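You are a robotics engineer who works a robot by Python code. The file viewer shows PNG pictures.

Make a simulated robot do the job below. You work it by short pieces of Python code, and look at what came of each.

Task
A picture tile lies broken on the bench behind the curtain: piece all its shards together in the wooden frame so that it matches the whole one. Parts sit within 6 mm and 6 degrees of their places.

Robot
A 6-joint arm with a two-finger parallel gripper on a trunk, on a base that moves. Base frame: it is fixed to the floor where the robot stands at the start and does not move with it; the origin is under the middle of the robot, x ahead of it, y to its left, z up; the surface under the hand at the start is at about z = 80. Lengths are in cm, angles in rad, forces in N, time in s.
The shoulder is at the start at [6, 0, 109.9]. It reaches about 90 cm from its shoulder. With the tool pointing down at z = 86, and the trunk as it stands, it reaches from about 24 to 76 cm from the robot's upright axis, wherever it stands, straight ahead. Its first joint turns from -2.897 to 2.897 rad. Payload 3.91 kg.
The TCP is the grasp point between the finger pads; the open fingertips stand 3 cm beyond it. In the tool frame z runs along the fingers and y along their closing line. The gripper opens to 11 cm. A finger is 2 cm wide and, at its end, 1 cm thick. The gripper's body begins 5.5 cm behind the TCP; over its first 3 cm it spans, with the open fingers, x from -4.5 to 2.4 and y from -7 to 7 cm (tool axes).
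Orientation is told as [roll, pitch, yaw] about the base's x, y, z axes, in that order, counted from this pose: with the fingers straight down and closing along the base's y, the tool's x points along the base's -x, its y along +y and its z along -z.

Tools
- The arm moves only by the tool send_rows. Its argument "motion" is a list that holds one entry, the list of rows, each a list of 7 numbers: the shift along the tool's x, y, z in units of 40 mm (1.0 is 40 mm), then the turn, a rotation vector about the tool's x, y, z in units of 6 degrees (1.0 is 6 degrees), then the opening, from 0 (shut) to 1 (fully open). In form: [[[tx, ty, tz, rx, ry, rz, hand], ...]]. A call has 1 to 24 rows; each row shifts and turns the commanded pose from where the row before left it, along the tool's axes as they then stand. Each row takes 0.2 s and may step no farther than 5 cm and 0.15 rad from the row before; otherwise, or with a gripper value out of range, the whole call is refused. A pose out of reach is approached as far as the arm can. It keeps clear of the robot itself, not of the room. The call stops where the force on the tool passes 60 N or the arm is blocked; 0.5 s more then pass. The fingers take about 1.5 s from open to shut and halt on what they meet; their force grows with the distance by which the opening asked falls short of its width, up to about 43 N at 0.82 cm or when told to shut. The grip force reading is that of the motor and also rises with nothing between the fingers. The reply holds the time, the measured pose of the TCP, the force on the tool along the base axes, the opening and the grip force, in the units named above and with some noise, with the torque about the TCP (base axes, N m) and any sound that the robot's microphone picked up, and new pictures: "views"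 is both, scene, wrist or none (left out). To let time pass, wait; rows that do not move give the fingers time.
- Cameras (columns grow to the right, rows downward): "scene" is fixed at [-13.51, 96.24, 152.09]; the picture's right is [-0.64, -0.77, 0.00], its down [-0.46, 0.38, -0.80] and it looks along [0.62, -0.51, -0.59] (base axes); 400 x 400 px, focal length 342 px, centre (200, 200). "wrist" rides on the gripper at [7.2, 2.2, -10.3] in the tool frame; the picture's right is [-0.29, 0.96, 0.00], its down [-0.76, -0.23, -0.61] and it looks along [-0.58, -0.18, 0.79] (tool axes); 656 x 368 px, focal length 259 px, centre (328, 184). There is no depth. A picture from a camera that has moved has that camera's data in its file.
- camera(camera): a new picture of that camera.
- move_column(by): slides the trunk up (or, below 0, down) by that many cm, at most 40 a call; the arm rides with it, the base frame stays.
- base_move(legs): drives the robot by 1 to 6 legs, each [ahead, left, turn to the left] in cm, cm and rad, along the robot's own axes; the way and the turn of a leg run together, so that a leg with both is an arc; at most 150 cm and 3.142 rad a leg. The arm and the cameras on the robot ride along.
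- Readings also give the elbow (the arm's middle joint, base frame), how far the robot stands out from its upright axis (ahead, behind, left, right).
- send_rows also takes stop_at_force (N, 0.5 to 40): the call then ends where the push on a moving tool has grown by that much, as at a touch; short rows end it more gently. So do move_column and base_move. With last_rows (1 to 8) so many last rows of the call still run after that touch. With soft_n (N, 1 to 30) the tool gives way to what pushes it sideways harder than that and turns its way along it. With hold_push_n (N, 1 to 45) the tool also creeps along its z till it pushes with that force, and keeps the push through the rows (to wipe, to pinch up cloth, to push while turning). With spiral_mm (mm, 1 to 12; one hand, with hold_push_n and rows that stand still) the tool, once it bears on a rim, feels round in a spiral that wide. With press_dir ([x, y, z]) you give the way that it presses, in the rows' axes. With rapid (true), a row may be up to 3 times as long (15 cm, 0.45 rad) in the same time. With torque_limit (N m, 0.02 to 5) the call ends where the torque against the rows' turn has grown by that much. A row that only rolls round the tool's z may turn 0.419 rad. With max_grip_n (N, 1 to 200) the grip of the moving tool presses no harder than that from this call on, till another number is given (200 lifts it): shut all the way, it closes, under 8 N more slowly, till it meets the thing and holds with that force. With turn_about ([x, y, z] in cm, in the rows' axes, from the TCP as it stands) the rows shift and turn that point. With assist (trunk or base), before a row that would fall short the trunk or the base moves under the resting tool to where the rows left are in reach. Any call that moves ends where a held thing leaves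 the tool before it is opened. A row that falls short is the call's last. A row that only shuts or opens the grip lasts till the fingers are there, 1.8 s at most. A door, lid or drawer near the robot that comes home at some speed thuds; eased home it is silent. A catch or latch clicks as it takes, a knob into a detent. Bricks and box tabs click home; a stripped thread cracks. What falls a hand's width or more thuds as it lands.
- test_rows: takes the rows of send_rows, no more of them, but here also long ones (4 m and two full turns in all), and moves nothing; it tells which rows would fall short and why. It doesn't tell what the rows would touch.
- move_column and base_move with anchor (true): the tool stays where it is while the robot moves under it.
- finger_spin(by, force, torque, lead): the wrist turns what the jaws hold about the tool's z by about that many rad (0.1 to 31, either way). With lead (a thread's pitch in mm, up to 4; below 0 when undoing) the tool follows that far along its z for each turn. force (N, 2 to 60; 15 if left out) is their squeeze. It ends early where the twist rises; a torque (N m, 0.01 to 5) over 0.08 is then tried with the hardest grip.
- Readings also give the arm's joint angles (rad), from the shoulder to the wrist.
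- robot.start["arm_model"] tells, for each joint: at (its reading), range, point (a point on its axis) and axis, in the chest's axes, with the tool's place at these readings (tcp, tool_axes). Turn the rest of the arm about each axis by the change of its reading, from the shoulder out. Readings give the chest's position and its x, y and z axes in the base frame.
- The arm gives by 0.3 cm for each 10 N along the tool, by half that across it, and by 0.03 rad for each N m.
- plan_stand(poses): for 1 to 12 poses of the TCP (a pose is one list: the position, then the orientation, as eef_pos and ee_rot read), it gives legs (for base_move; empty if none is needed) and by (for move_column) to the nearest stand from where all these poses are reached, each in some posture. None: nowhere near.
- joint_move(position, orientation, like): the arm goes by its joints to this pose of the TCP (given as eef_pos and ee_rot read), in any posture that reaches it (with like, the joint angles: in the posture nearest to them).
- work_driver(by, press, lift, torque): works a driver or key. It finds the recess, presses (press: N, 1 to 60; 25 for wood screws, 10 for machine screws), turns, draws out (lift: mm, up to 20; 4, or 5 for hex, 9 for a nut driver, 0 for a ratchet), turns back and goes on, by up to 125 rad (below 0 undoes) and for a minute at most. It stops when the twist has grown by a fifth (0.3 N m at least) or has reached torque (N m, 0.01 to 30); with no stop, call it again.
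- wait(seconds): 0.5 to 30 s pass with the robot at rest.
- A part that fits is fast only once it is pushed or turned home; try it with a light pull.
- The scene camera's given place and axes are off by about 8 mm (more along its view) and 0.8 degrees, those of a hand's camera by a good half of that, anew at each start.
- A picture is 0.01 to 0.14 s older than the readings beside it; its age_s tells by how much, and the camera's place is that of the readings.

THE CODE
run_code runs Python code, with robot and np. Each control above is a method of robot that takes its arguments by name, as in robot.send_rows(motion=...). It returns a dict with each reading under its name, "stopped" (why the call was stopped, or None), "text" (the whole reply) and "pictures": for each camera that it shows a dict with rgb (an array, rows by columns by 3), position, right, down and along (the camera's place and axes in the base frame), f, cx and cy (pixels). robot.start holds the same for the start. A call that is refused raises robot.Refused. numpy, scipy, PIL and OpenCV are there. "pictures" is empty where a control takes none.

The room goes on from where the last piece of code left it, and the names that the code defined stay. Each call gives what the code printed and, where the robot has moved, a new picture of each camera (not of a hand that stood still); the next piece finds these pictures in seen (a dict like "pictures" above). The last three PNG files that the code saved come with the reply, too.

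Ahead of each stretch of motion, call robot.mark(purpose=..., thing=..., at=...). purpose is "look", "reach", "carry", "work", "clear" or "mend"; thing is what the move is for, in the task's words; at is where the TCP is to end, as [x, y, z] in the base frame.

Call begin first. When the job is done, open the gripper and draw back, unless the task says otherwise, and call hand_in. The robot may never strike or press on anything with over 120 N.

Request:
begin()

```text
The code runs in /workdir/runs/start0.
t: 0.0
eef_pos: [45.82, -8.12, 110.95]
ee_rot: [0.0, 0.0, 0.0]
ft_force: [0.1, 1.0, -0.3]
ft_torque: [0.01, 0.01, -0.03]
gripper_width: 11.01
grip_force: 0.1
joint angles: [0.202, 0.354, 0.0, 1.545, 0.0, 1.243, -0.202]
elbow: [15.84, -2.09, 145.13]
trunk travel left (down, up): [-53.9, 5.1]
robot x, y, heading: [0.03, 0.08, -0.002]
stands out: [50.5, 29.6, 29.6, 29.6]
chest position: [0.1, 0.01, 109.9]
chest axes: [[1.0, 0.0, -0.0005], [0.0, 1.0, -0.0003], [0.0005, 0.0003, 1.0]]
at 0 s; pictures: scene, wrist
```

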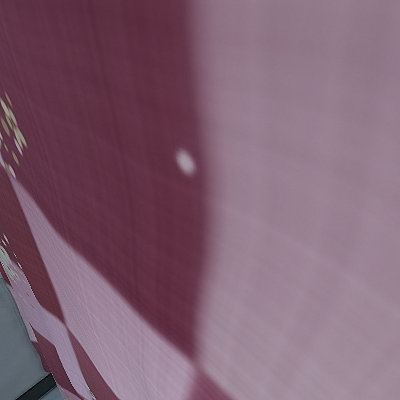

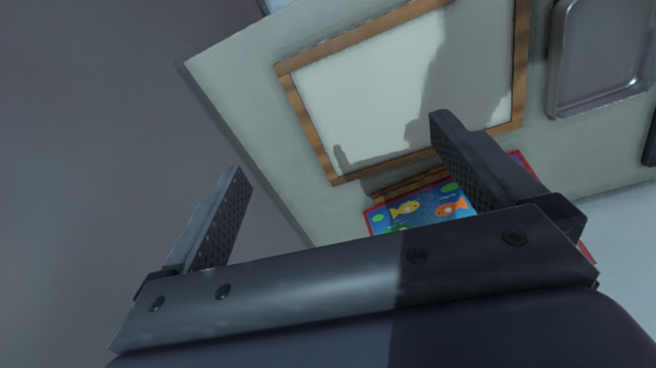

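```python
import numpy as np, cv2, json
from PIL import Image
s=robot.start
for k,v in s.items():
    if k=='pictures':
        for c,p in v.items():
            print(c,{kk:(vv if kk!='rgb' else vv.shape) for kk,vv in p.items()})
    else: print(k,v)
w=s['pictures']['wrist']['rgb']
Image.fromarray(w).resize((1640,920),Image.LANCZOS).save('w0.png')
```

```text
stopped None
text t: 0.0
eef_pos: [45.82, -8.12, 110.95]
ee_rot: [0.0, 0.0, 0.0]
ft_force: [0.1, 1.0, -0.3]
ft_torque: [0.01, 0.01, -0.03]
gripper_width: 11.01
grip_force: 0.1
joint angles: [0.202, 0.354, 0.0, 1.545, 0.0, 1.243, -0.202]
elbow: [15.84, -2.09, 145.13]
trunk travel left (down, up): [-53.9, 5.1]
robot x, y, heading: [0.03, 0.08, -0.002]
stands out: [50.5, 29.6, 29.6, 29.6]
chest position: [0.1, 0.01, 109.9]
chest axes: [[1.0, 0.0, -0.0005], [0.0, 1.0, -0.0003], [0.0005, 0.0003, 1.0]]
t 0.0
eef_pos [45.82, -8.12, 110.95]
ee_rot [0.0, 0.0, 0.0]
ft_force [0.1, 1.0, -0.3]
ft_torque [0.01, 0.01, -0.03]
gripper_width 11.01
grip_force 0.1
joint angles [0.202, 0.354, 0.0, 1.545, 0.0, 1.243, -0.202]
elbow [15.84, -2.09, 145.13]
trunk travel left (down, up) [-53.9, 5.1]
robot x, y, heading [0.03, 0.08, -0.002]
stands out [50.5, 29.6, 29.6, 29.6]
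chest position [0.1, 0.01, 109.9]
chest axes [[1.0, 0.0, -0.0005], [0.0, 1.0, -0.0003], [0.0005, 0.0003, 1.0]]
scene {'position': array([-13.51,  96.24, 152.09]), 'right': array([-0.638 , -0.7701,  0.    ]), 'down': array([-0.457 ,  0.3786, -0.8048]), 'along': array([ 0.6198, -0.5135, -0.5935]), 'f': 341.6, 'cx': 200.0, 'cy': 200.0, 'age_s': 0.052, 'rgb': (400, 400, 3)}
wrist {'position': array([ 38.79,  -5.93, 121.06]), 'right': array([ 2.917e-01,  9.565e-01, -1.000e-04]), 'down': array([ 0.7602, -0.2317,  0.607 ]), 'along': array([ 0.5805, -0.1772, -0.7948]), 'f': 259.4, 'cx': 328.0, 'cy': 184.0, 'age_s': 0.028, 'rgb': (368, 656, 3)}
arm_model {'at': [0.20176, 0.35483, 0.0, 1.54497, 0.0, 1.24198, -0.20176], 'range': [[-2.86234, 2.86234], [-1.46608, 2.05949], [0.0, 0.0], [0.03491, 2.6529], [-2.86234, 2.86234], [-2.00713, 2.00713], [-3.00197, 3.00197]], 'point': [[5.95, -0.03, -16.54], [5.94, -0.03, 0.02], [9.65, -0.8, 10.26], [15.55, -2.01, 35.2], [24.58, -3.86, 28.89], [45.77, -8.19, 21.52], [45.77, -8.19, 14.52]], 'axis': [[0.0005, 0.0003, -1.0], [0.2004, 0.9797, 0.0004], [0.0, 0.0, 0.0], [0.2004, 0.9797, 0.0004], [0.9274, -0.1896, -0.3225], [0.2004, 0.9797, 0.0003], [0.0005, 0.0002, -1.0]], 'slides': [False, False, False, False, False, False, False], 'tcp': [45.78, -8.18, 1.02], 'tool_axes': [[-1.0, -0.0001, -0.0005], [-0.0001, 1.0, 0.0002], [0.0005, 0.0002, -1.0]]}
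at 0 s; pictures: w0.png
```

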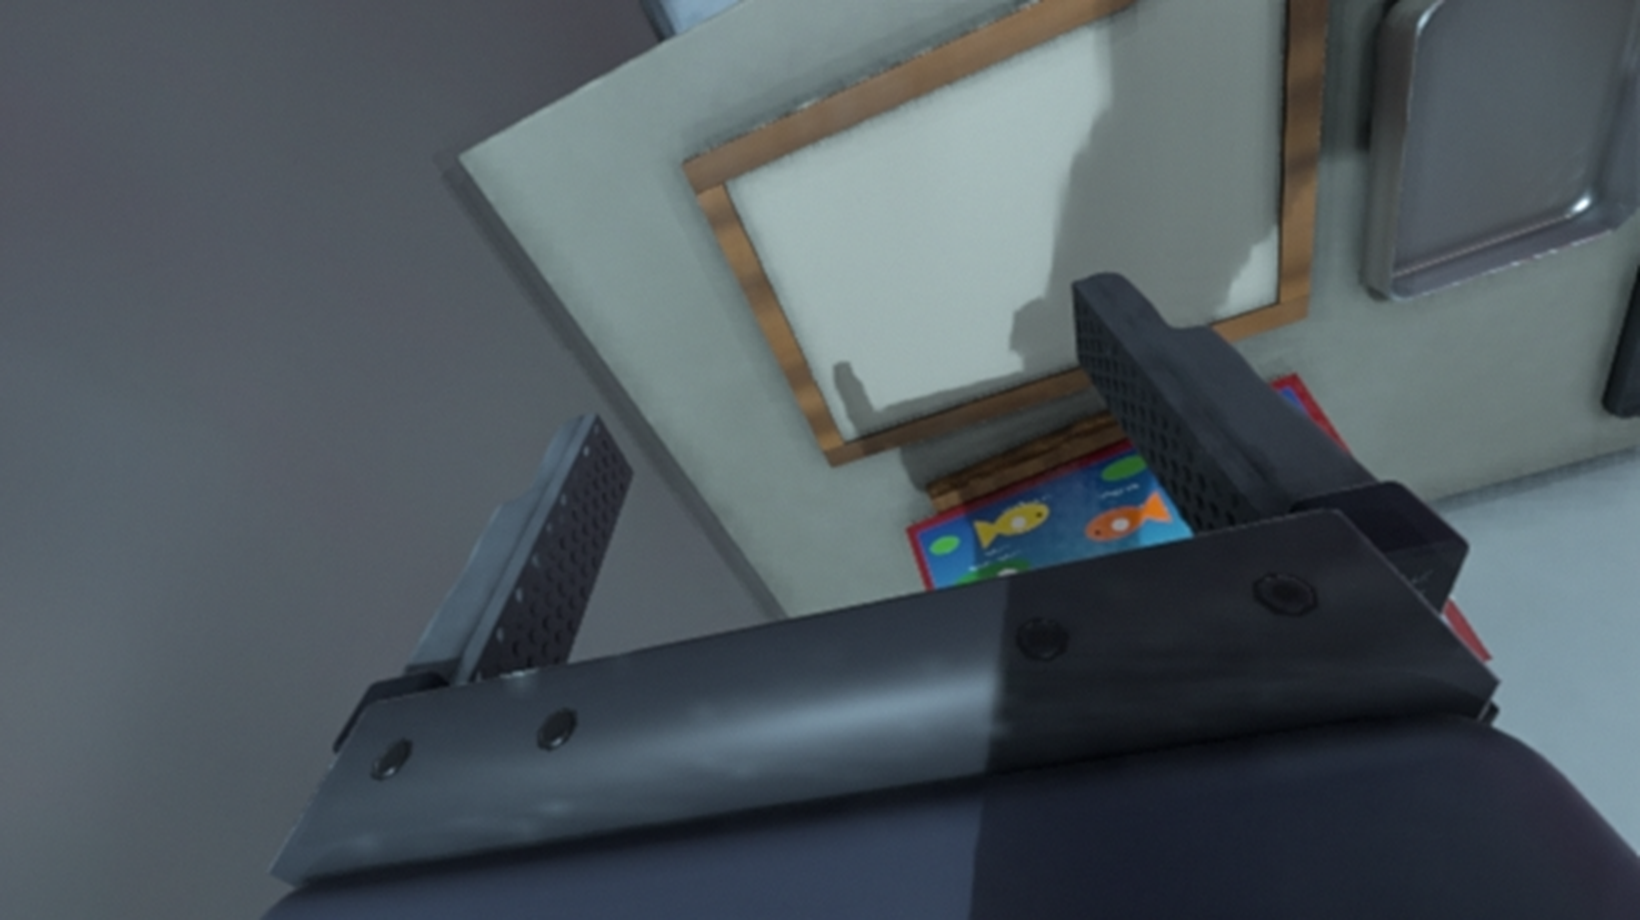

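```python
from scipy.spatial.transform import Rotation as Rot
def proj(p,P):
    P=np.asarray(P,float); d=P-p['position']
    z=d@p['along']
    return np.stack([p['cx']+p['f']*(d@p['right'])/z, p['cy']+p['f']*(d@p['down'])/z],-1), z
def ray(p,u,v):
    d=p['along']+p['right']*(u-p['cx'])/p['f']+p['down']*(v-p['cy'])/p['f']
    return d/np.linalg.norm(d)
def back(p,u,v,z):
    d=ray(p,u,v); t=(z-p['position'][2])/d[2]
    return p['position']+t*d
def ortho(p,z,xr,yr,s=10,grid=5,name=None):
    # image: up = +x, left = +y
    xs=np.arange(xr[1],xr[0],-1/s); ys=np.arange(yr[1],yr[0],-1/s)
    X,Y=np.meshgrid(xs,ys,indexing='ij')
    uv,d=proj(p,np.stack([X,Y,np.full_like(X,z)],-1))
    uv[d<=0]=-100
    im=cv2.remap(p['rgb'],(uv[...,0]-.5).astype('f4'),(uv[...,1]-.5).astype('f4'),cv2.INTER_CUBIC)
    if grid:
        im=im.copy()
        for x in np.arange(np.ceil(xr[0]/grid)*grid,xr[1],grid):
            r=int(round((xr[1]-x)*s)); cv2.line(im,(0,r),(12,r),(255,255,0),1); cv2.putText(im,'%g'%x,(14,r+4),0,0.4,(255,255,0),1)
            for y in np.arange(np.ceil(yr[0]/grid)*grid,yr[1],grid):
                c=int(round((yr[1]-y)*s)); cv2.drawMarker(im,(c,r),(255,255,0),cv2.MARKER_CROSS,5,1)
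        for y in np.arange(np.ceil(yr[0]/grid)*grid,yr[1],grid):
            c=int(round((yr[1]-y)*s)); cv2.putText(im,'%g'%y,(c-8,12),0,0.4,(255,255,0),1)
    if name: Image.fromarray(im).save(name)
    return im
P0=s['pictures']['wrist']
_=ortho(P0,80,(20,110),(-50,70),8,10,'o0.png')
Image.fromarray(s['pictures']['scene']['rgb']).resize((800,800),Image.LANCZOS).save('s0.png')
```

```text
at 0 s; pictures: o0.png, s0.png
```

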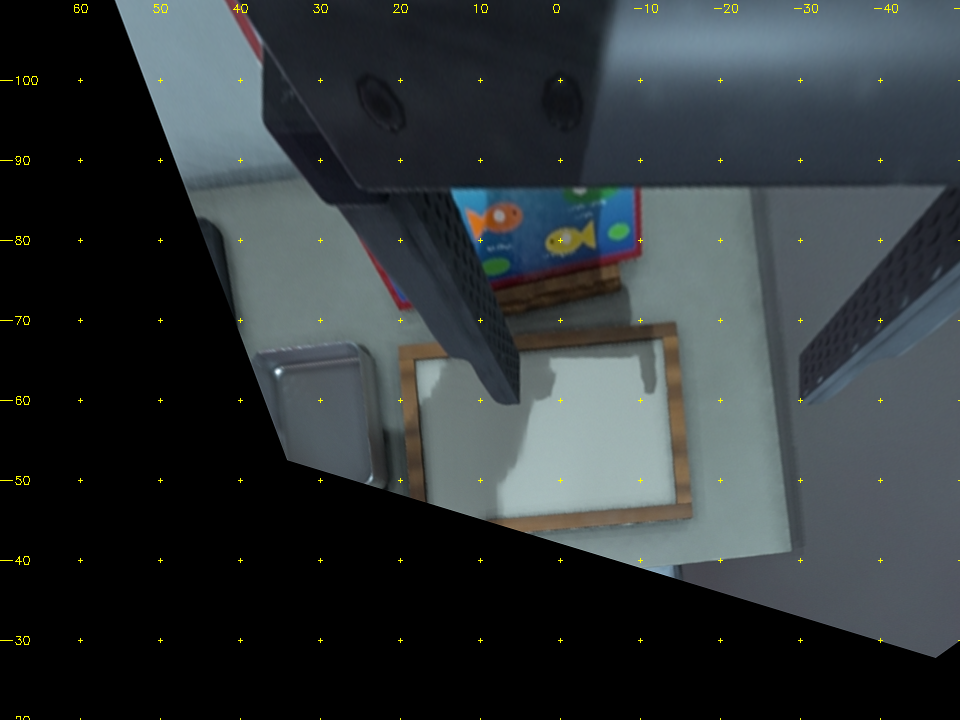

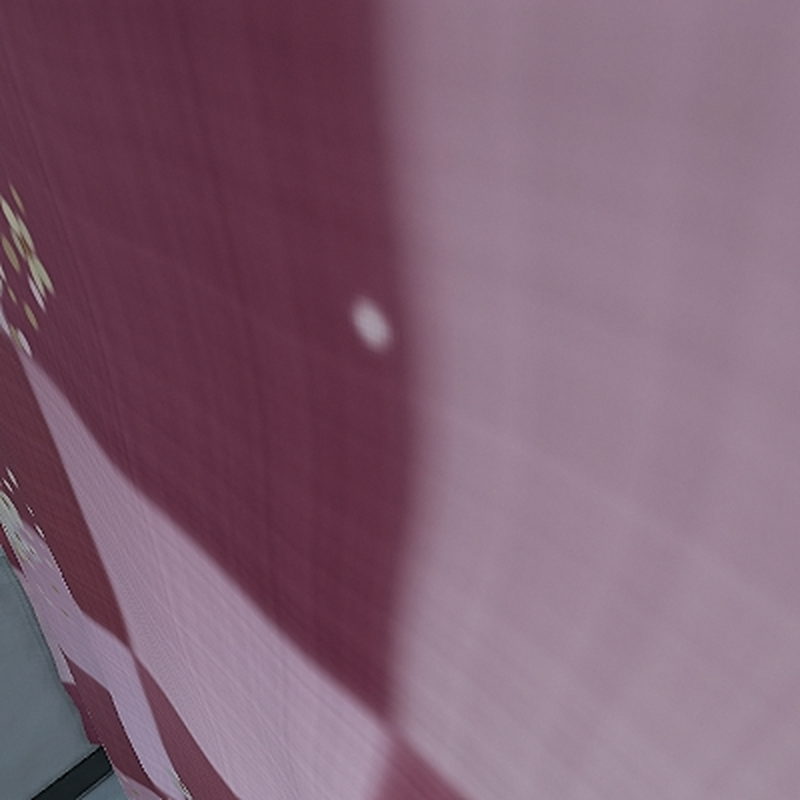

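```python
R0=np.diag([-1.,1,-1])
def Rof(e): return Rot.from_euler('xyz',e).as_matrix()@R0
def eof(R): return Rot.from_matrix(R@R0.T).as_euler('xyz')
last=dict(s)
pics={'P0':P0}
def cur(): return np.array(last['eef_pos'],float), Rof(last['ee_rot'])
def upd(r):
    global last
    last=r; return r
def mkrows(wps,p=None,R=None,vmax=4.0,wmax=0.13,hand0=None):
    # wps: list of (pos,R,hand)
    if p is None: p,R=cur()
    rows=[]; h0=HAND if hand0 is None else hand0
    for w in wps:
        q,Q,h=w[:3]; v=w[3] if len(w)>3 else vmax
        q=np.array(q,float)
        rv=Rot.from_matrix(R.T@Q).as_rotvec()
        n=int(max(1,np.ceil(np.linalg.norm(q-p)/v-1e-6),np.ceil(np.linalg.norm(rv)/wmax-1e-6)))
        dp=(q-p)/n; dR=Rot.from_rotvec(rv/n).as_matrix()
        for i in range(n):
            rows.append([float(x) for x in list(R.T@dp/4.0)+list(rv/n/np.radians(6))+[h]])
            R=R@dR
        p=q; R=Q; h0=h
    return rows
HAND=1.0
def brief(r):
    print({k:r.get(k) for k in ['t','stopped','eef_pos','ee_rot','ft_force','ft_torque','gripper_width','grip_force','robot x, y, heading','joint angles','trunk travel left (down, up)']})
def go(wps,views='wrist',vmax=4.0,wmax=0.13,**kw):
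    global HAND
    rows=mkrows(wps,vmax=vmax,wmax=wmax)
    assert len(rows)<=24,len(rows)
    r=upd(robot.send_rows(motion=[rows],views=views,**kw)); HAND=wps[-1][2]
    brief(r); return r
def big(p,name,k=2.5):
    im=p['rgb']; Image.fromarray(im).resize((int(im.shape[1]*k),int(im.shape[0]*k)),Image.LANCZOS).save(name)
wA=[([52,5,112],Rof([0,-0.55,0.3]),1.0)]
print(robot.test_rows(motion=[mkrows(wA+[([35,32,128],Rof([0,-0.95,1.5]),1.0)])])['text'])
robot.mark(purpose='look',thing='the whole tile',at=[52,5,112])
r=go(wA)
pics['A']=r['pictures']['wrist']; big(pics['A'],'a.png')
```

```text
every row is in reach
{'t': 1.5, 'stopped': None, 'eef_pos': [51.94, 5.04, 112.1], 'ee_rot': [-0.003, -0.551, 0.3], 'ft_force': [-0.5, 0.3, 0.0], 'ft_torque': [0.02, -0.03, -0.01], 'gripper_width': 11.01, 'grip_force': 0.0, 'robot x, y, heading': [0.03, 0.08, -0.002], 'joint angles': [-0.049, 0.255, 0.0, 1.733, 0.22, 0.627, -0.394], 'trunk travel left (down, up)': [-53.9, 5.1]}
at 2 s; pictures: scene, wrist, a.png
```

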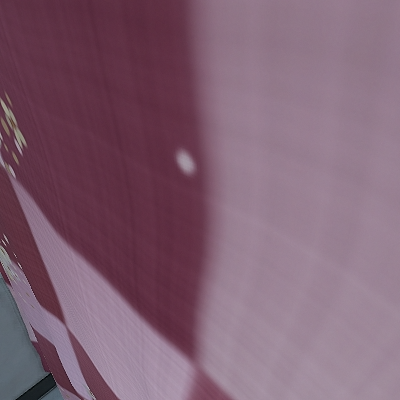

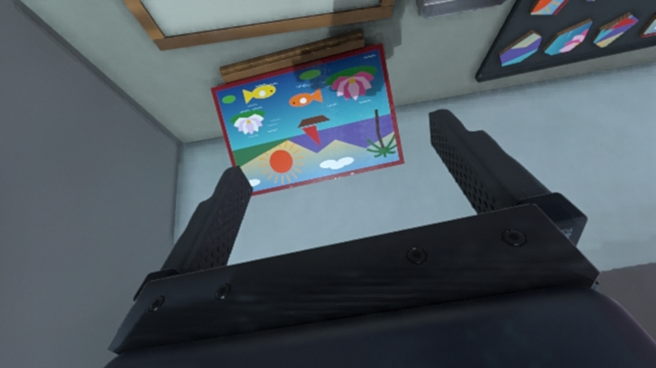

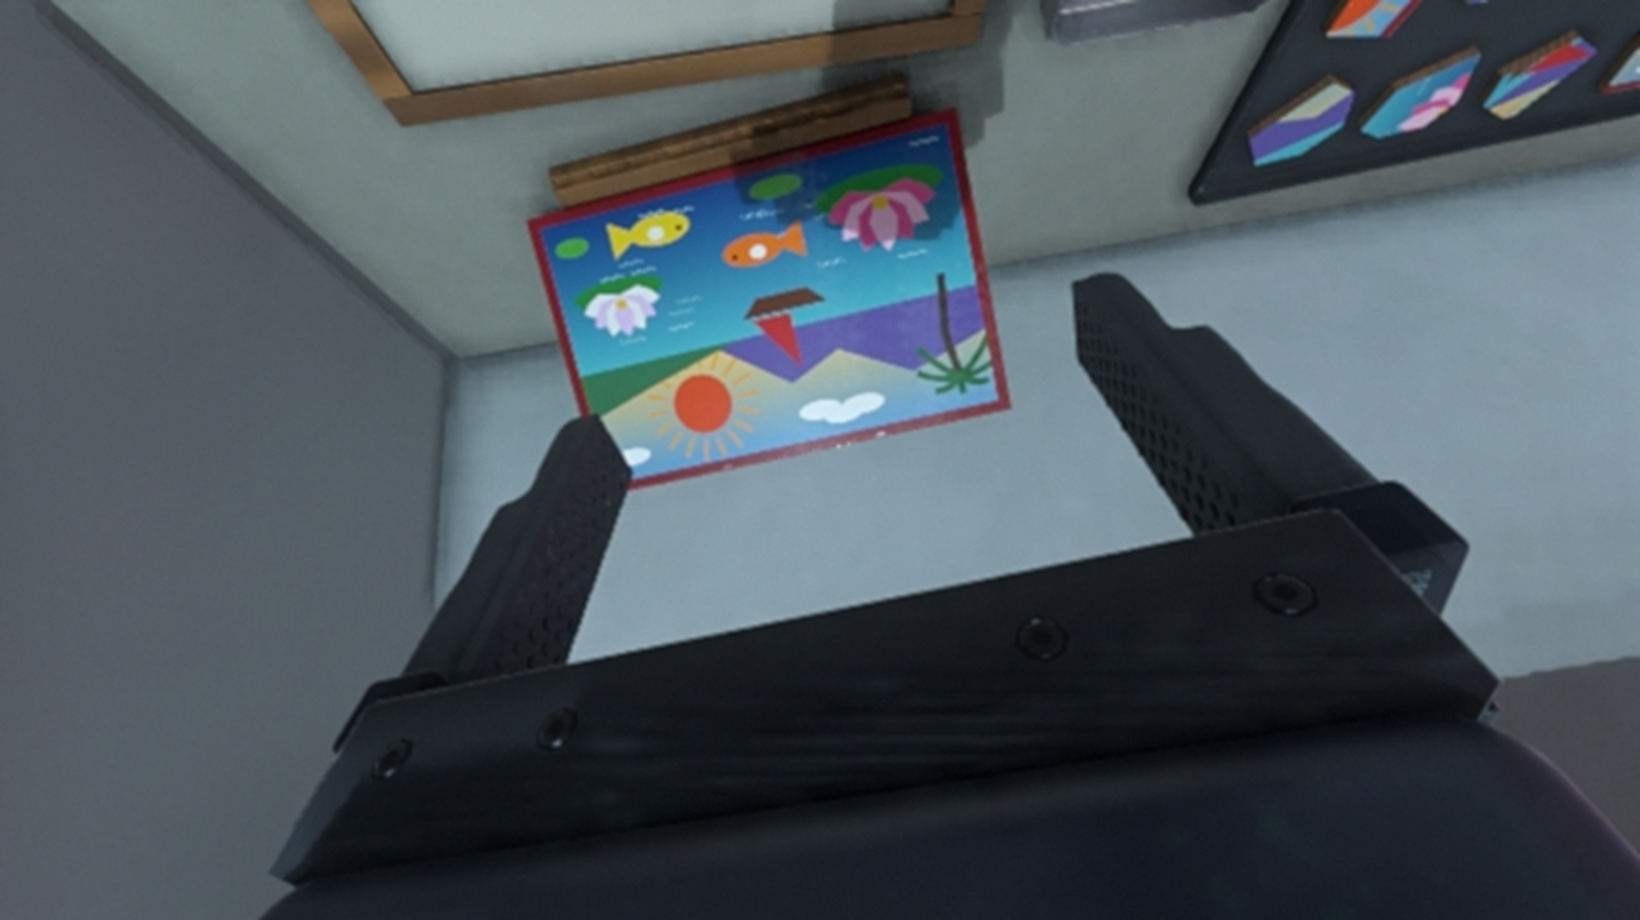

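```python
_=ortho(pics['A'],80,(30,110),(-40,100),8,10,'o1.png')
print({k:v for k,v in pics['A'].items() if k!='rgb'})
```

```text
{'position': array([ 40.45,   3.71, 117.  ]), 'right': array([-0.0478,  0.9876,  0.1493]), 'down': array([ 0.3801, -0.1202,  0.9171]), 'along': array([ 0.9237,  0.1006, -0.3697]), 'f': 259.4, 'cx': 328.0, 'cy': 184.0, 'age_s': 0.035}
at 2 s; pictures: o1.png
```

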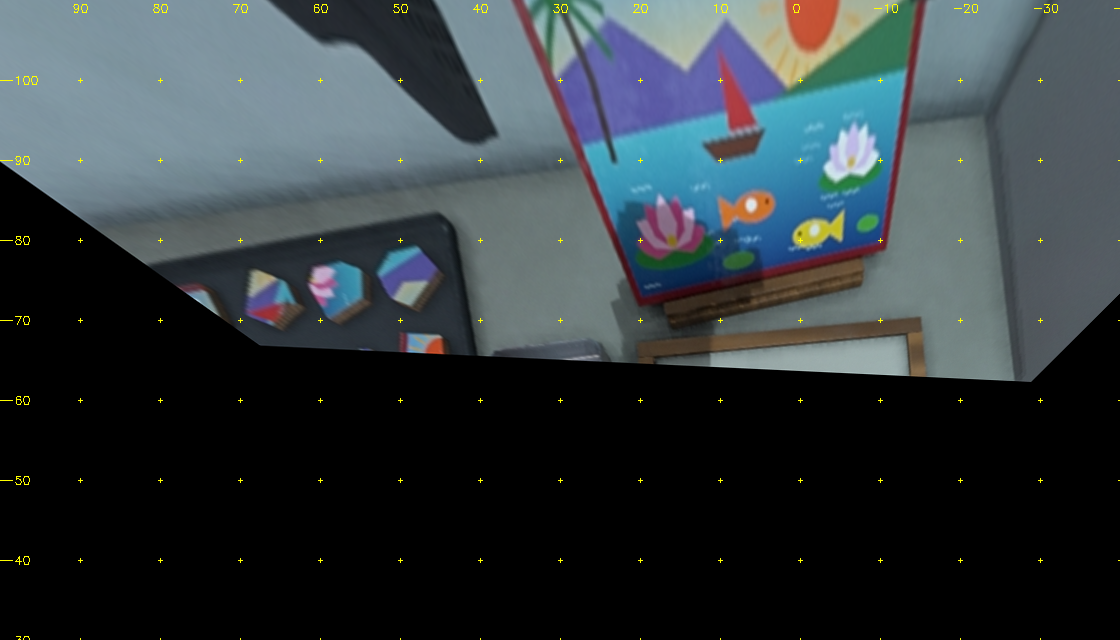

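```python
wB=[([44,50,115],Rof([0,0.05,0.85]),1.0)]
print(robot.test_rows(motion=[mkrows(wB)])['text'])
robot.mark(purpose='look',thing='the shards',at=[44,50,115])
r=go(wB)
pics['B']=r['pictures']['wrist']; big(pics['B'],'b.png')
_=ortho(pics['B'],80,(20,100),(0,120),10,10,'o2.png')
```

```text
every row is in reach
{'t': 5.2, 'stopped': None, 'eef_pos': [43.95, 49.88, 114.91], 'ee_rot': [0.001, 0.05, 0.853], 'ft_force': [0.7, 0.3, -0.1], 'ft_torque': [-0.01, -0.01, 0.01], 'gripper_width': 11.01, 'grip_force': 0.0, 'robot x, y, heading': [0.03, 0.08, -0.002], 'joint angles': [-0.918, 1.054, 0.0, 0.278, 0.003, 1.859, 0.066], 'trunk travel left (down, up)': [-53.9, 5.1]}
at 5 s; pictures: scene, wrist, b.png, o2.png
```

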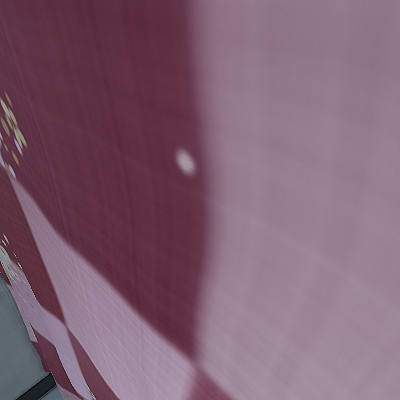

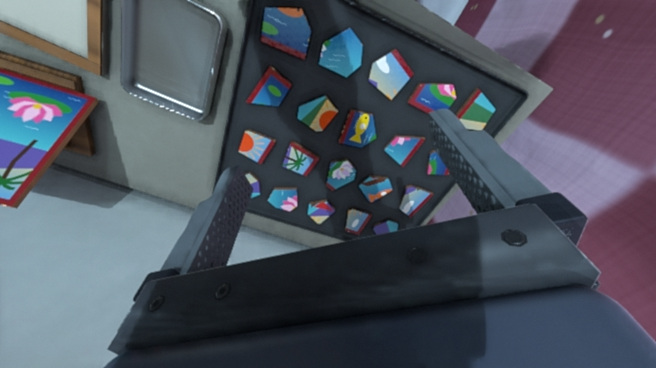

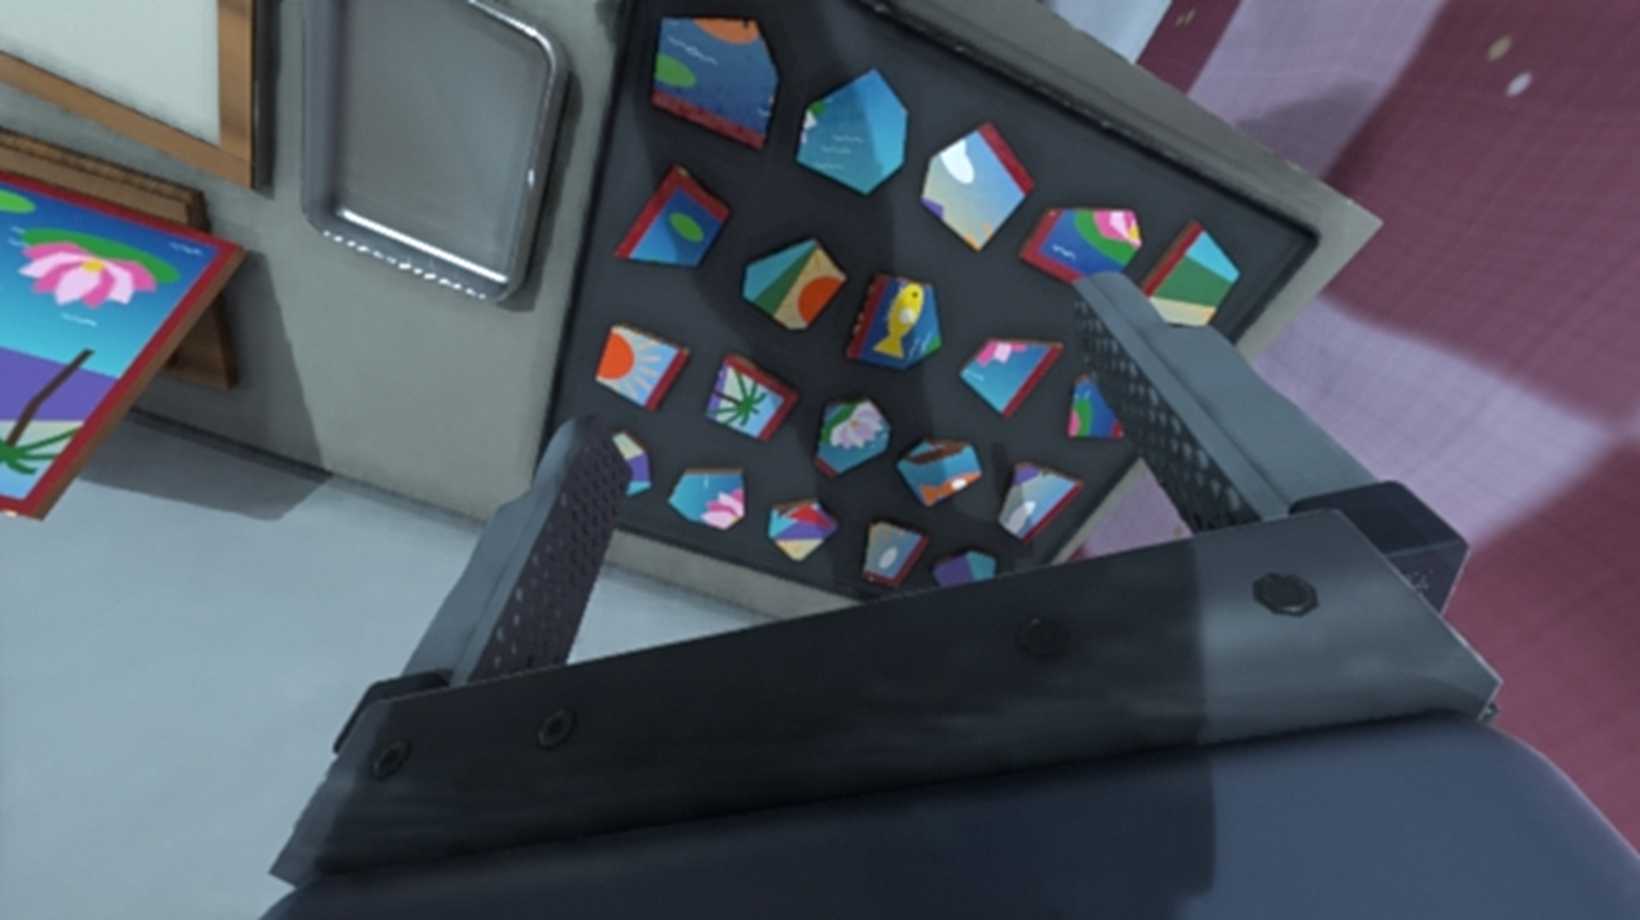

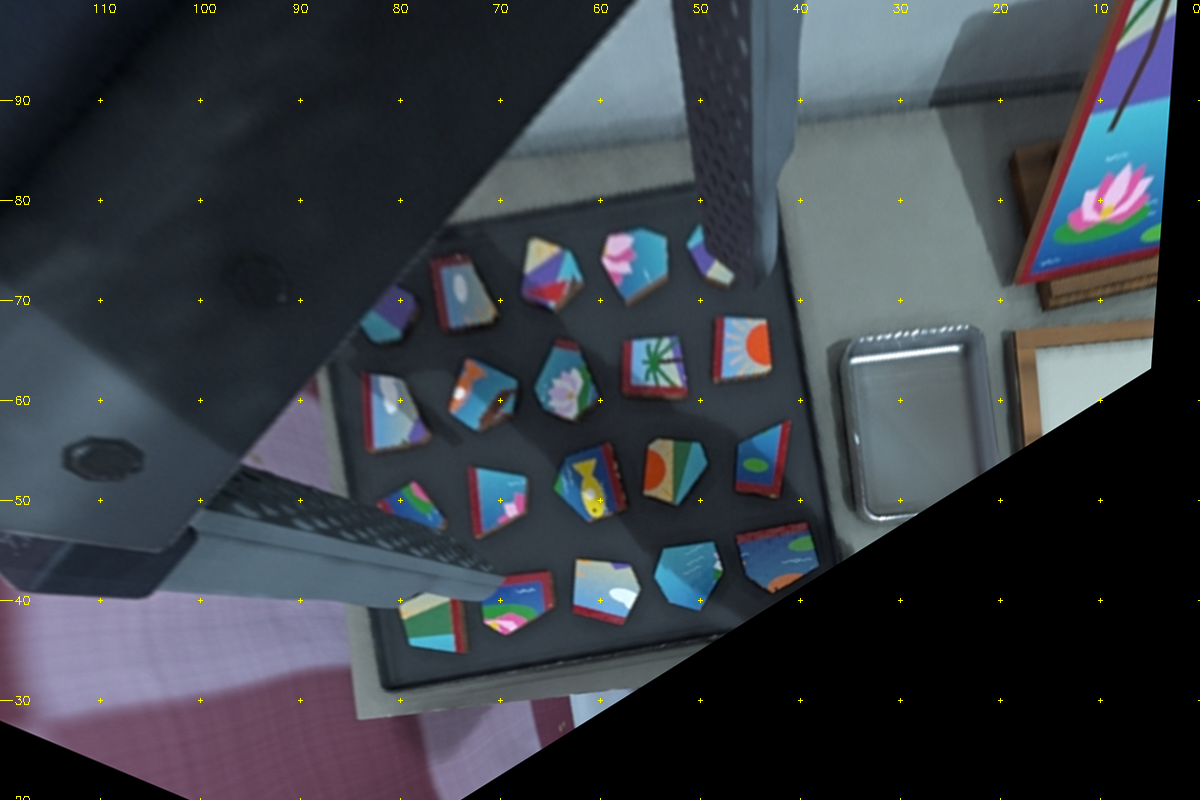

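```python
import time, os
print(os.cpu_count())
def snap(n=6):
    ps=[]; 
    for i in range(n):
        r=robot.camera(camera='wrist'); ps.append(r)
    p=dict(ps[-1]['pictures']['wrist'])
    p['rgb']=np.clip(np.mean([q['pictures']['wrist']['rgb'].astype(float) for q in ps],0)+.5,0,255).astype('u1')
    for k in ['position','right','down','along']:
        p[k]=np.mean([q['pictures']['wrist'][k] for q in ps],0)
    p['all']=ps
    return p
pb=snap(6)
print(pb['all'][0].keys()); print(pb['all'][0]['text'])
for q in pb['all']:
    w=q['pictures']['wrist']; print(w['position'],w['along'],w['age_s'],np.std(w['rgb'].astype(float)-pb['rgb']))
print(pics['B']['position'],pics['B']['along'])
Image.fromarray(pb['rgb'][0:250,220:540]).resize((1600,1250),Image.BICUBIC).save('b2.png')
Image.fromarray(pics['A']['rgb'][30:210,190:420]).resize((1380,1080),Image.BICUBIC).save('a2.png')
```

```text
2
dict_keys(['stopped', 'text', 'taken', 'pictures'])
taken
[ 38.03  46.36 125.66] [ 0.4876  0.291  -0.8231] 0.055 3.584256042293315
[ 38.03  46.36 125.66] [ 0.4876  0.291  -0.8231] 0.055 1.5833945409677161
[ 38.03  46.36 125.66] [ 0.4876  0.291  -0.8231] 0.055 1.4129071116447094
[ 38.03  46.36 125.66] [ 0.4876  0.291  -0.8231] 0.055 2.429906449154981
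[ 38.03  46.36 125.66] [ 0.4876  0.291  -0.8231] 0.055 2.9036299771480714
[ 38.03  46.36 125.66] [ 0.4876  0.291  -0.8231] 0.055 1.5987051889270483
[ 38.03  46.36 125.66] [ 0.4876  0.291  -0.8231]
at 5 s; pictures: b2.png, a2.png
```

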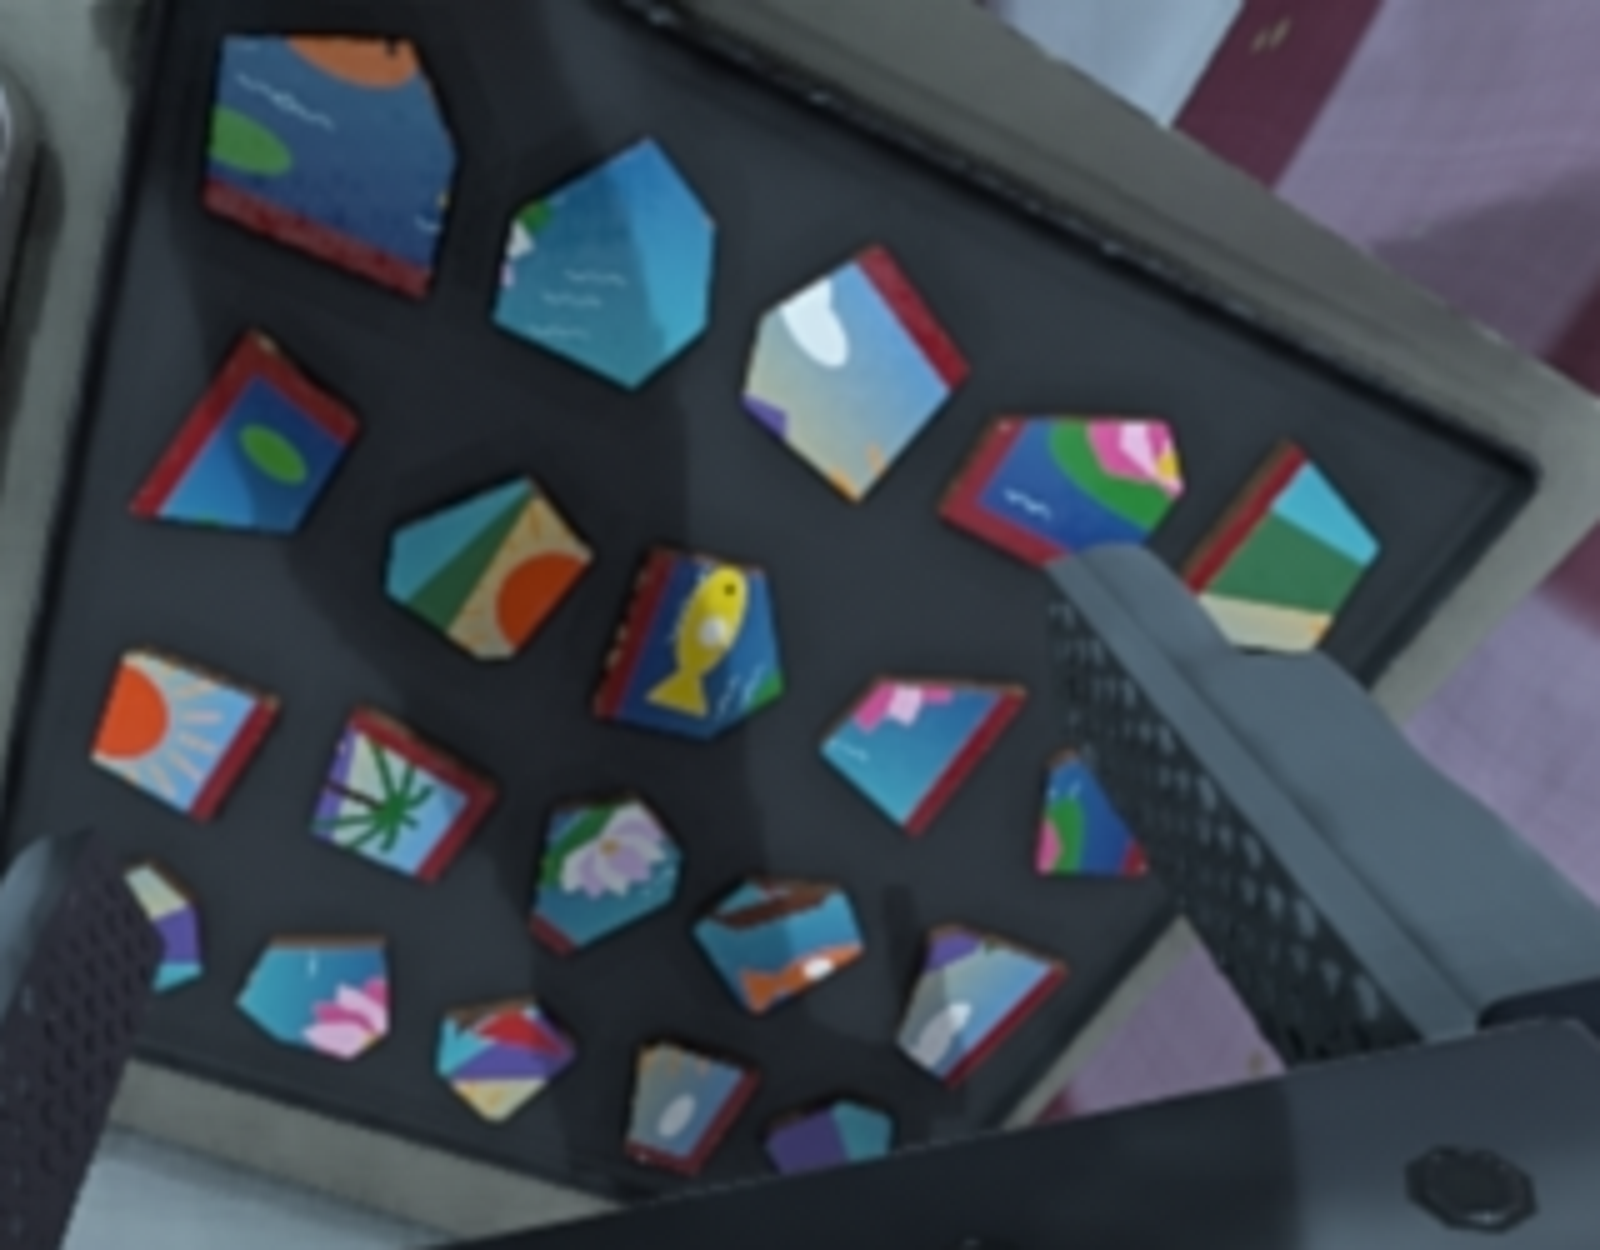

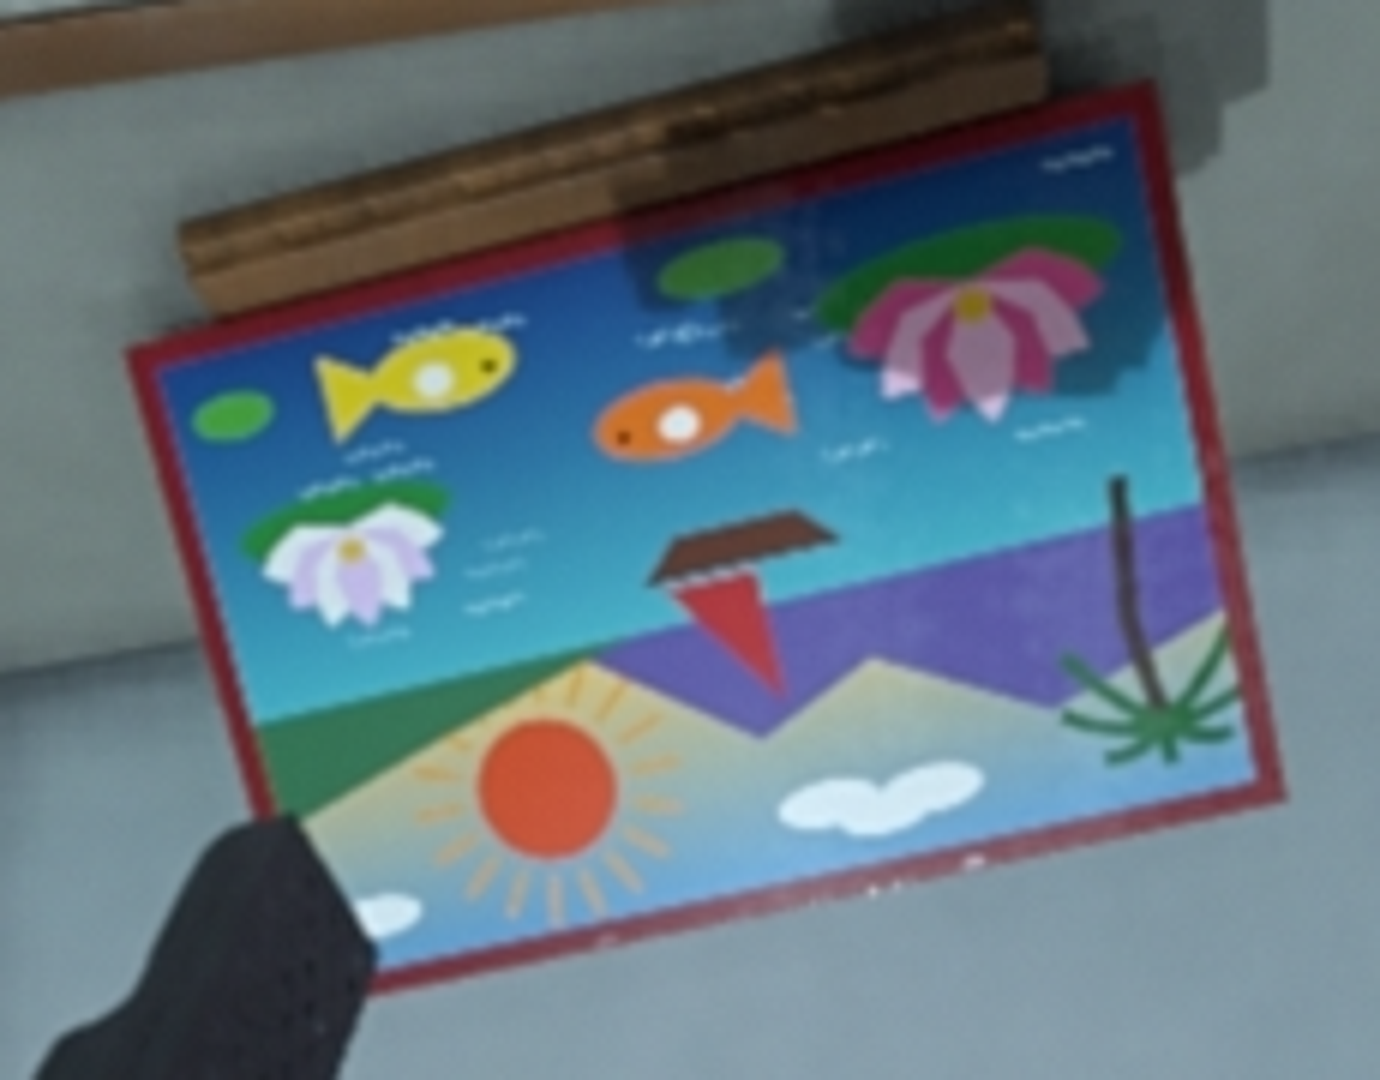

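```python
def camR(p): return np.stack([p['right'],p['down'],p['along']],1)
for k,(pos,e) in {'P0':([45.82,-8.12,110.95],[0,0,0]),'A':([51.94,5.04,112.1],[-0.003,-0.551,0.3]),'B':([43.95,49.88,114.91],[0.001,0.05,0.853])}.items():
    R=Rof(e); p=pics[k]
    print(k,R.T@(p['position']-pos),np.round(R.T@camR(p),4).tolist())
ca=np.array([(1289,798),(309,1010),(124,350),(1156,78)])/6+[190,30]  # TL,TR,BR,BL of upright picture
K=np.array([[259.4,0,328],[0,259.4,184],[0,0,1]])
for W in [1.4,1.45,1.5,1.55]:
    obj=np.array([[0,0,0],[20*W,0,0],[20*W,20,0],[0,20,0]],float)
    ok,rv,tv=cv2.solvePnP(obj,ca,K,None)
    pr,_=cv2.projectPoints(obj,rv,tv,K,None)
    Rm=cv2.Rodrigues(rv)[0]
    print(W,np.abs(pr[:,0]-ca).max(),np.round((camR(pics['A'])@(Rm@obj.T+tv)).T+pics['A']['position'],1).tolist())
H=cv2.getPerspectiveTransform(np.float32([[0,0],[1200,0],[1200,800],[0,800]]),np.float32(ca-.5))
ref=cv2.warpPerspective(pics['A']['rgb'],H,(1200,800),flags=cv2.INTER_CUBIC|cv2.WARP_INVERSE_MAP)
Image.fromarray(ref).save('ref.png')
pics['B']['rgb']=pb['rgb']
_=ortho(pics['B'],81.2,(30,82),(34,88),24,5,'o3.png')
```

```text
P0 [  7.03   2.19 -10.11] [[-0.2917, -0.7602, -0.5805], [0.9565, -0.2317, -0.1772], [0.0001, -0.607, 0.7948]]
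A [  7.12179164   2.094538   -10.13370586] [[-0.2879, -0.7593, -0.5836], [0.9576, -0.229, -0.1745], [-0.0012, -0.6092, 0.7931]]
B [  7.07430073   2.15449292 -10.40729213] [[-0.2902, -0.7609, -0.5804], [0.9569, -0.2303, -0.1767], [0.0008, -0.6066, 0.7949]]
1.4 3.675258579866906 [[78.1, 20.9, 100.2], [83.4, -6.6, 101.1], [74.8, -8.8, 83.2], [69.6, 18.7, 82.3]]
1.45 1.979612715632797 [[79.2, 21.4, 99.6], [84.9, -7.0, 100.3], [75.7, -9.3, 82.7], [69.9, 19.1, 82.0]]
1.5 0.22518448966276594 [[79.9, 21.8, 99.1], [86.3, -7.5, 99.4], [76.7, -9.8, 82.1], [70.3, 19.5, 81.7]]
1.55 1.560811303075667 [[80.5, 22.1, 98.7], [87.8, -8.0, 98.6], [77.8, -10.4, 81.4], [70.5, 19.8, 81.5]]
at 5 s; pictures: ref.png, o3.png
```

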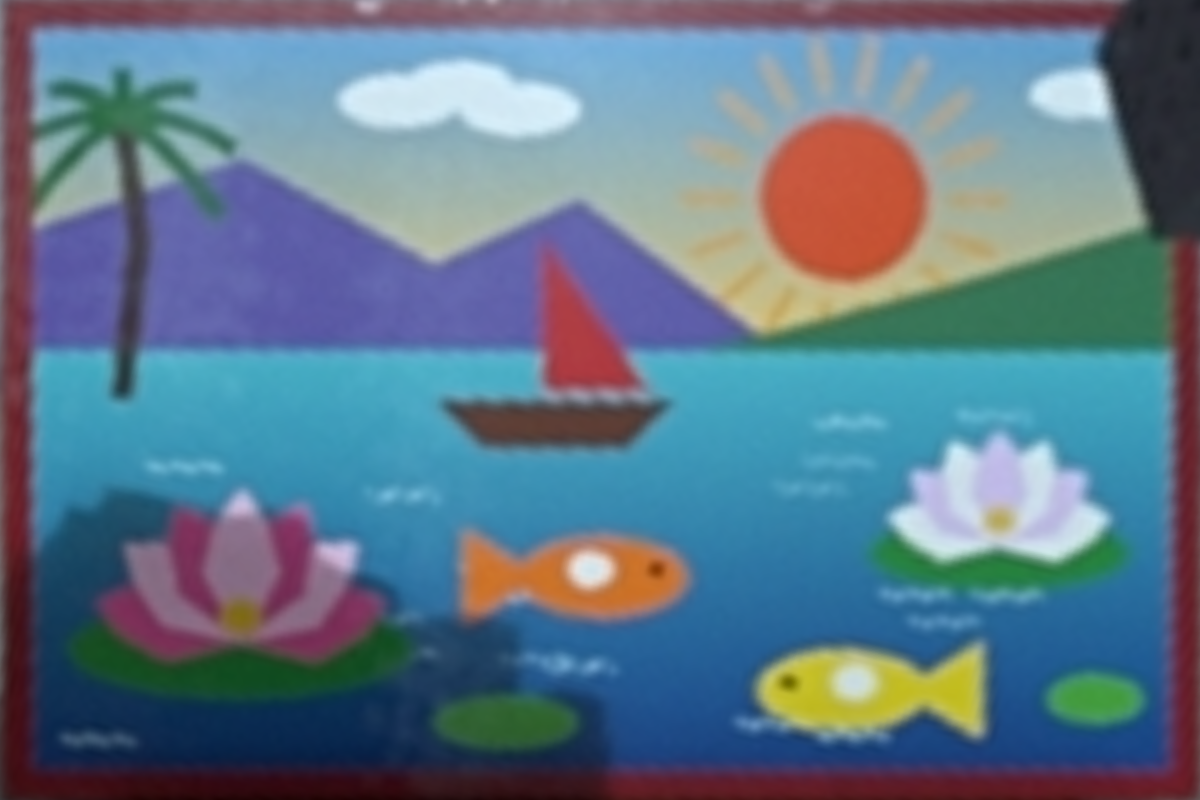

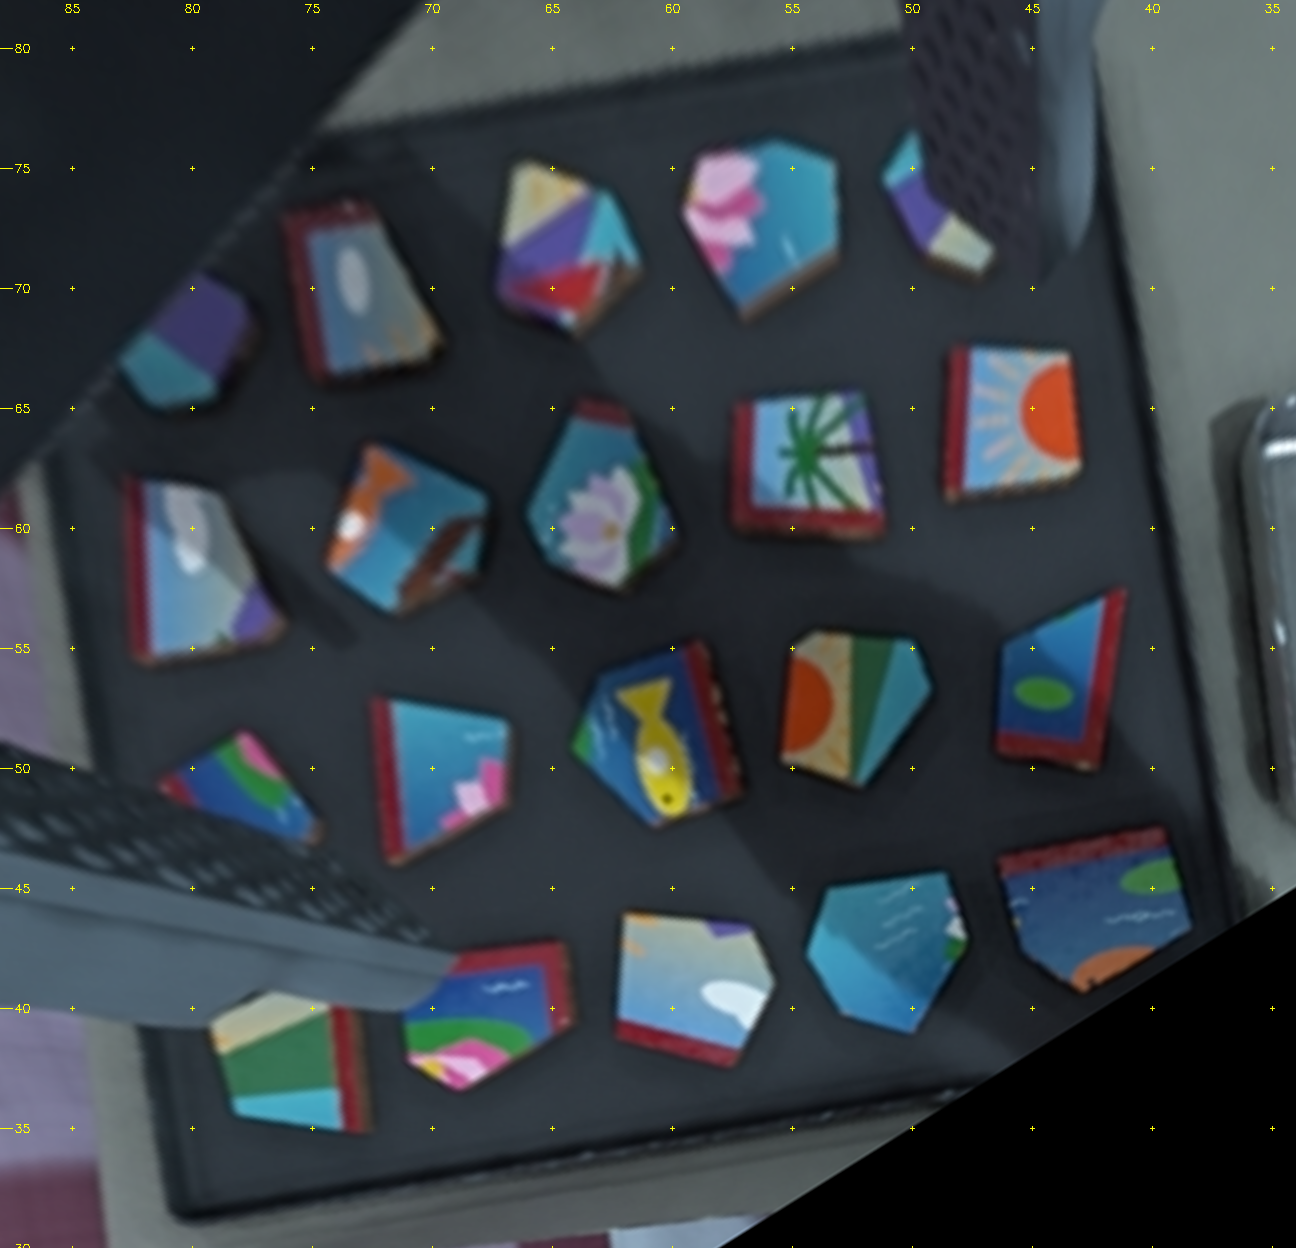

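```python
print(robot.plan_stand(poses=[[68,80,84,0,0,0.5],[70,73,84,0,0,0.5],[64.5,-10,84,0,0,-0.5],[74,48,84,0,0,0],[44,42,84,0,0,0]]))
print(robot.plan_stand(poses=[[95,30,84,0,0,0.0]]))
for w in [([26,20,112],Rof([0,0.3,0.3]),1.0),([24,22,108],Rof([0,0.25,0.3]),1.0)]:
    print(robot.test_rows(motion=[mkrows([w])])['text'])
for uv in [(468,2),(455,24)]:
    print([np.round(back(pics['B'],*uv,z),1) for z in (0,10,20,30)])
```

```text
{'stopped': None, 'text': 'legs: None\nby: None', 'legs': None, 'by': None, 'pictures': {}}
{'stopped': None, 'text': 'legs: None\nby: None', 'legs': None, 'by': None, 'pictures': {}}
every row is in reach
every row is in reach
[array([ 8.9, 91.1,  0. ]), array([11.2, 87.5, 10. ]), array([13.5, 84. , 20. ]), array([15.8, 80.4, 30. ])]
[array([16.8, 92.4,  0. ]), array([18.4, 88.7, 10. ]), array([20.1, 85.1, 20. ]), array([21.8, 81.4, 30. ])]
at 5 s; pictures: scene, wrist
```

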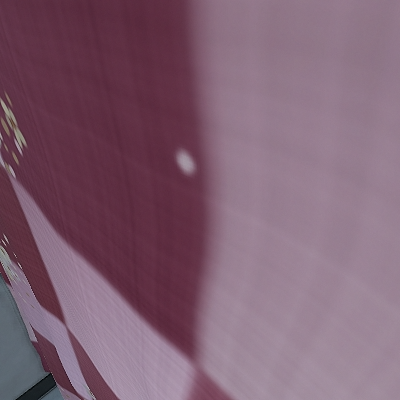

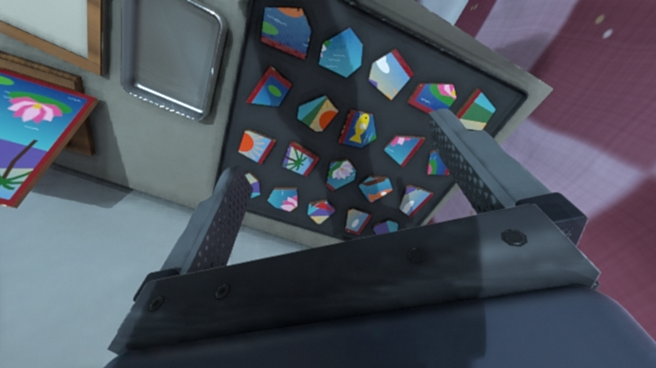

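```python
for x in [72,74,76,78,80,82,85,88,91]:
    r_=robot.plan_stand(poses=[[x,30,84,0,0,0.0]]); print(x,r_['legs'],r_['by'])
for P in [[[68,80,84,0,0,0.5]],[[70,73,84,0,0,0.5]],[[72,64.5,84,0,0,0.5]],[[72,64.5,84,0,0,0.5],[58.5,2,84,0,0,0]],[[68,80,84,0,0,0.5],[58,15,84,0,0,0]],[[74,48,84,0,0,0.5],[58,9,84,0,0,0]]]:
    r_=robot.plan_stand(poses=P); print(P,r_['legs'],r_['by'])
```

```text
72 [[7.5, 22.5, 0.0]] 0.0
74 [[7.5, 22.5, 0.0]] 0.0
76 [[7.5, 22.5, 0.0]] 0.0
78 [[7.5, 22.5, 0.0]] 0.0
80 None None
82 None None
85 None None
88 None None
91 None None
[[68, 80, 84, 0, 0, 0.5]] None None
[[70, 73, 84, 0, 0, 0.5]] None None
[[72, 64.5, 84, 0, 0, 0.5]] None None
[[72, 64.5, 84, 0, 0, 0.5], [58.5, 2, 84, 0, 0, 0]] None None
[[68, 80, 84, 0, 0, 0.5], [58, 15, 84, 0, 0, 0]] None None
[[74, 48, 84, 0, 0, 0.5], [58, 9, 84, 0, 0, 0]] [[7.5, 30.0, 0.0]] 0.0
at 5 s; pictures: scene, wrist
```

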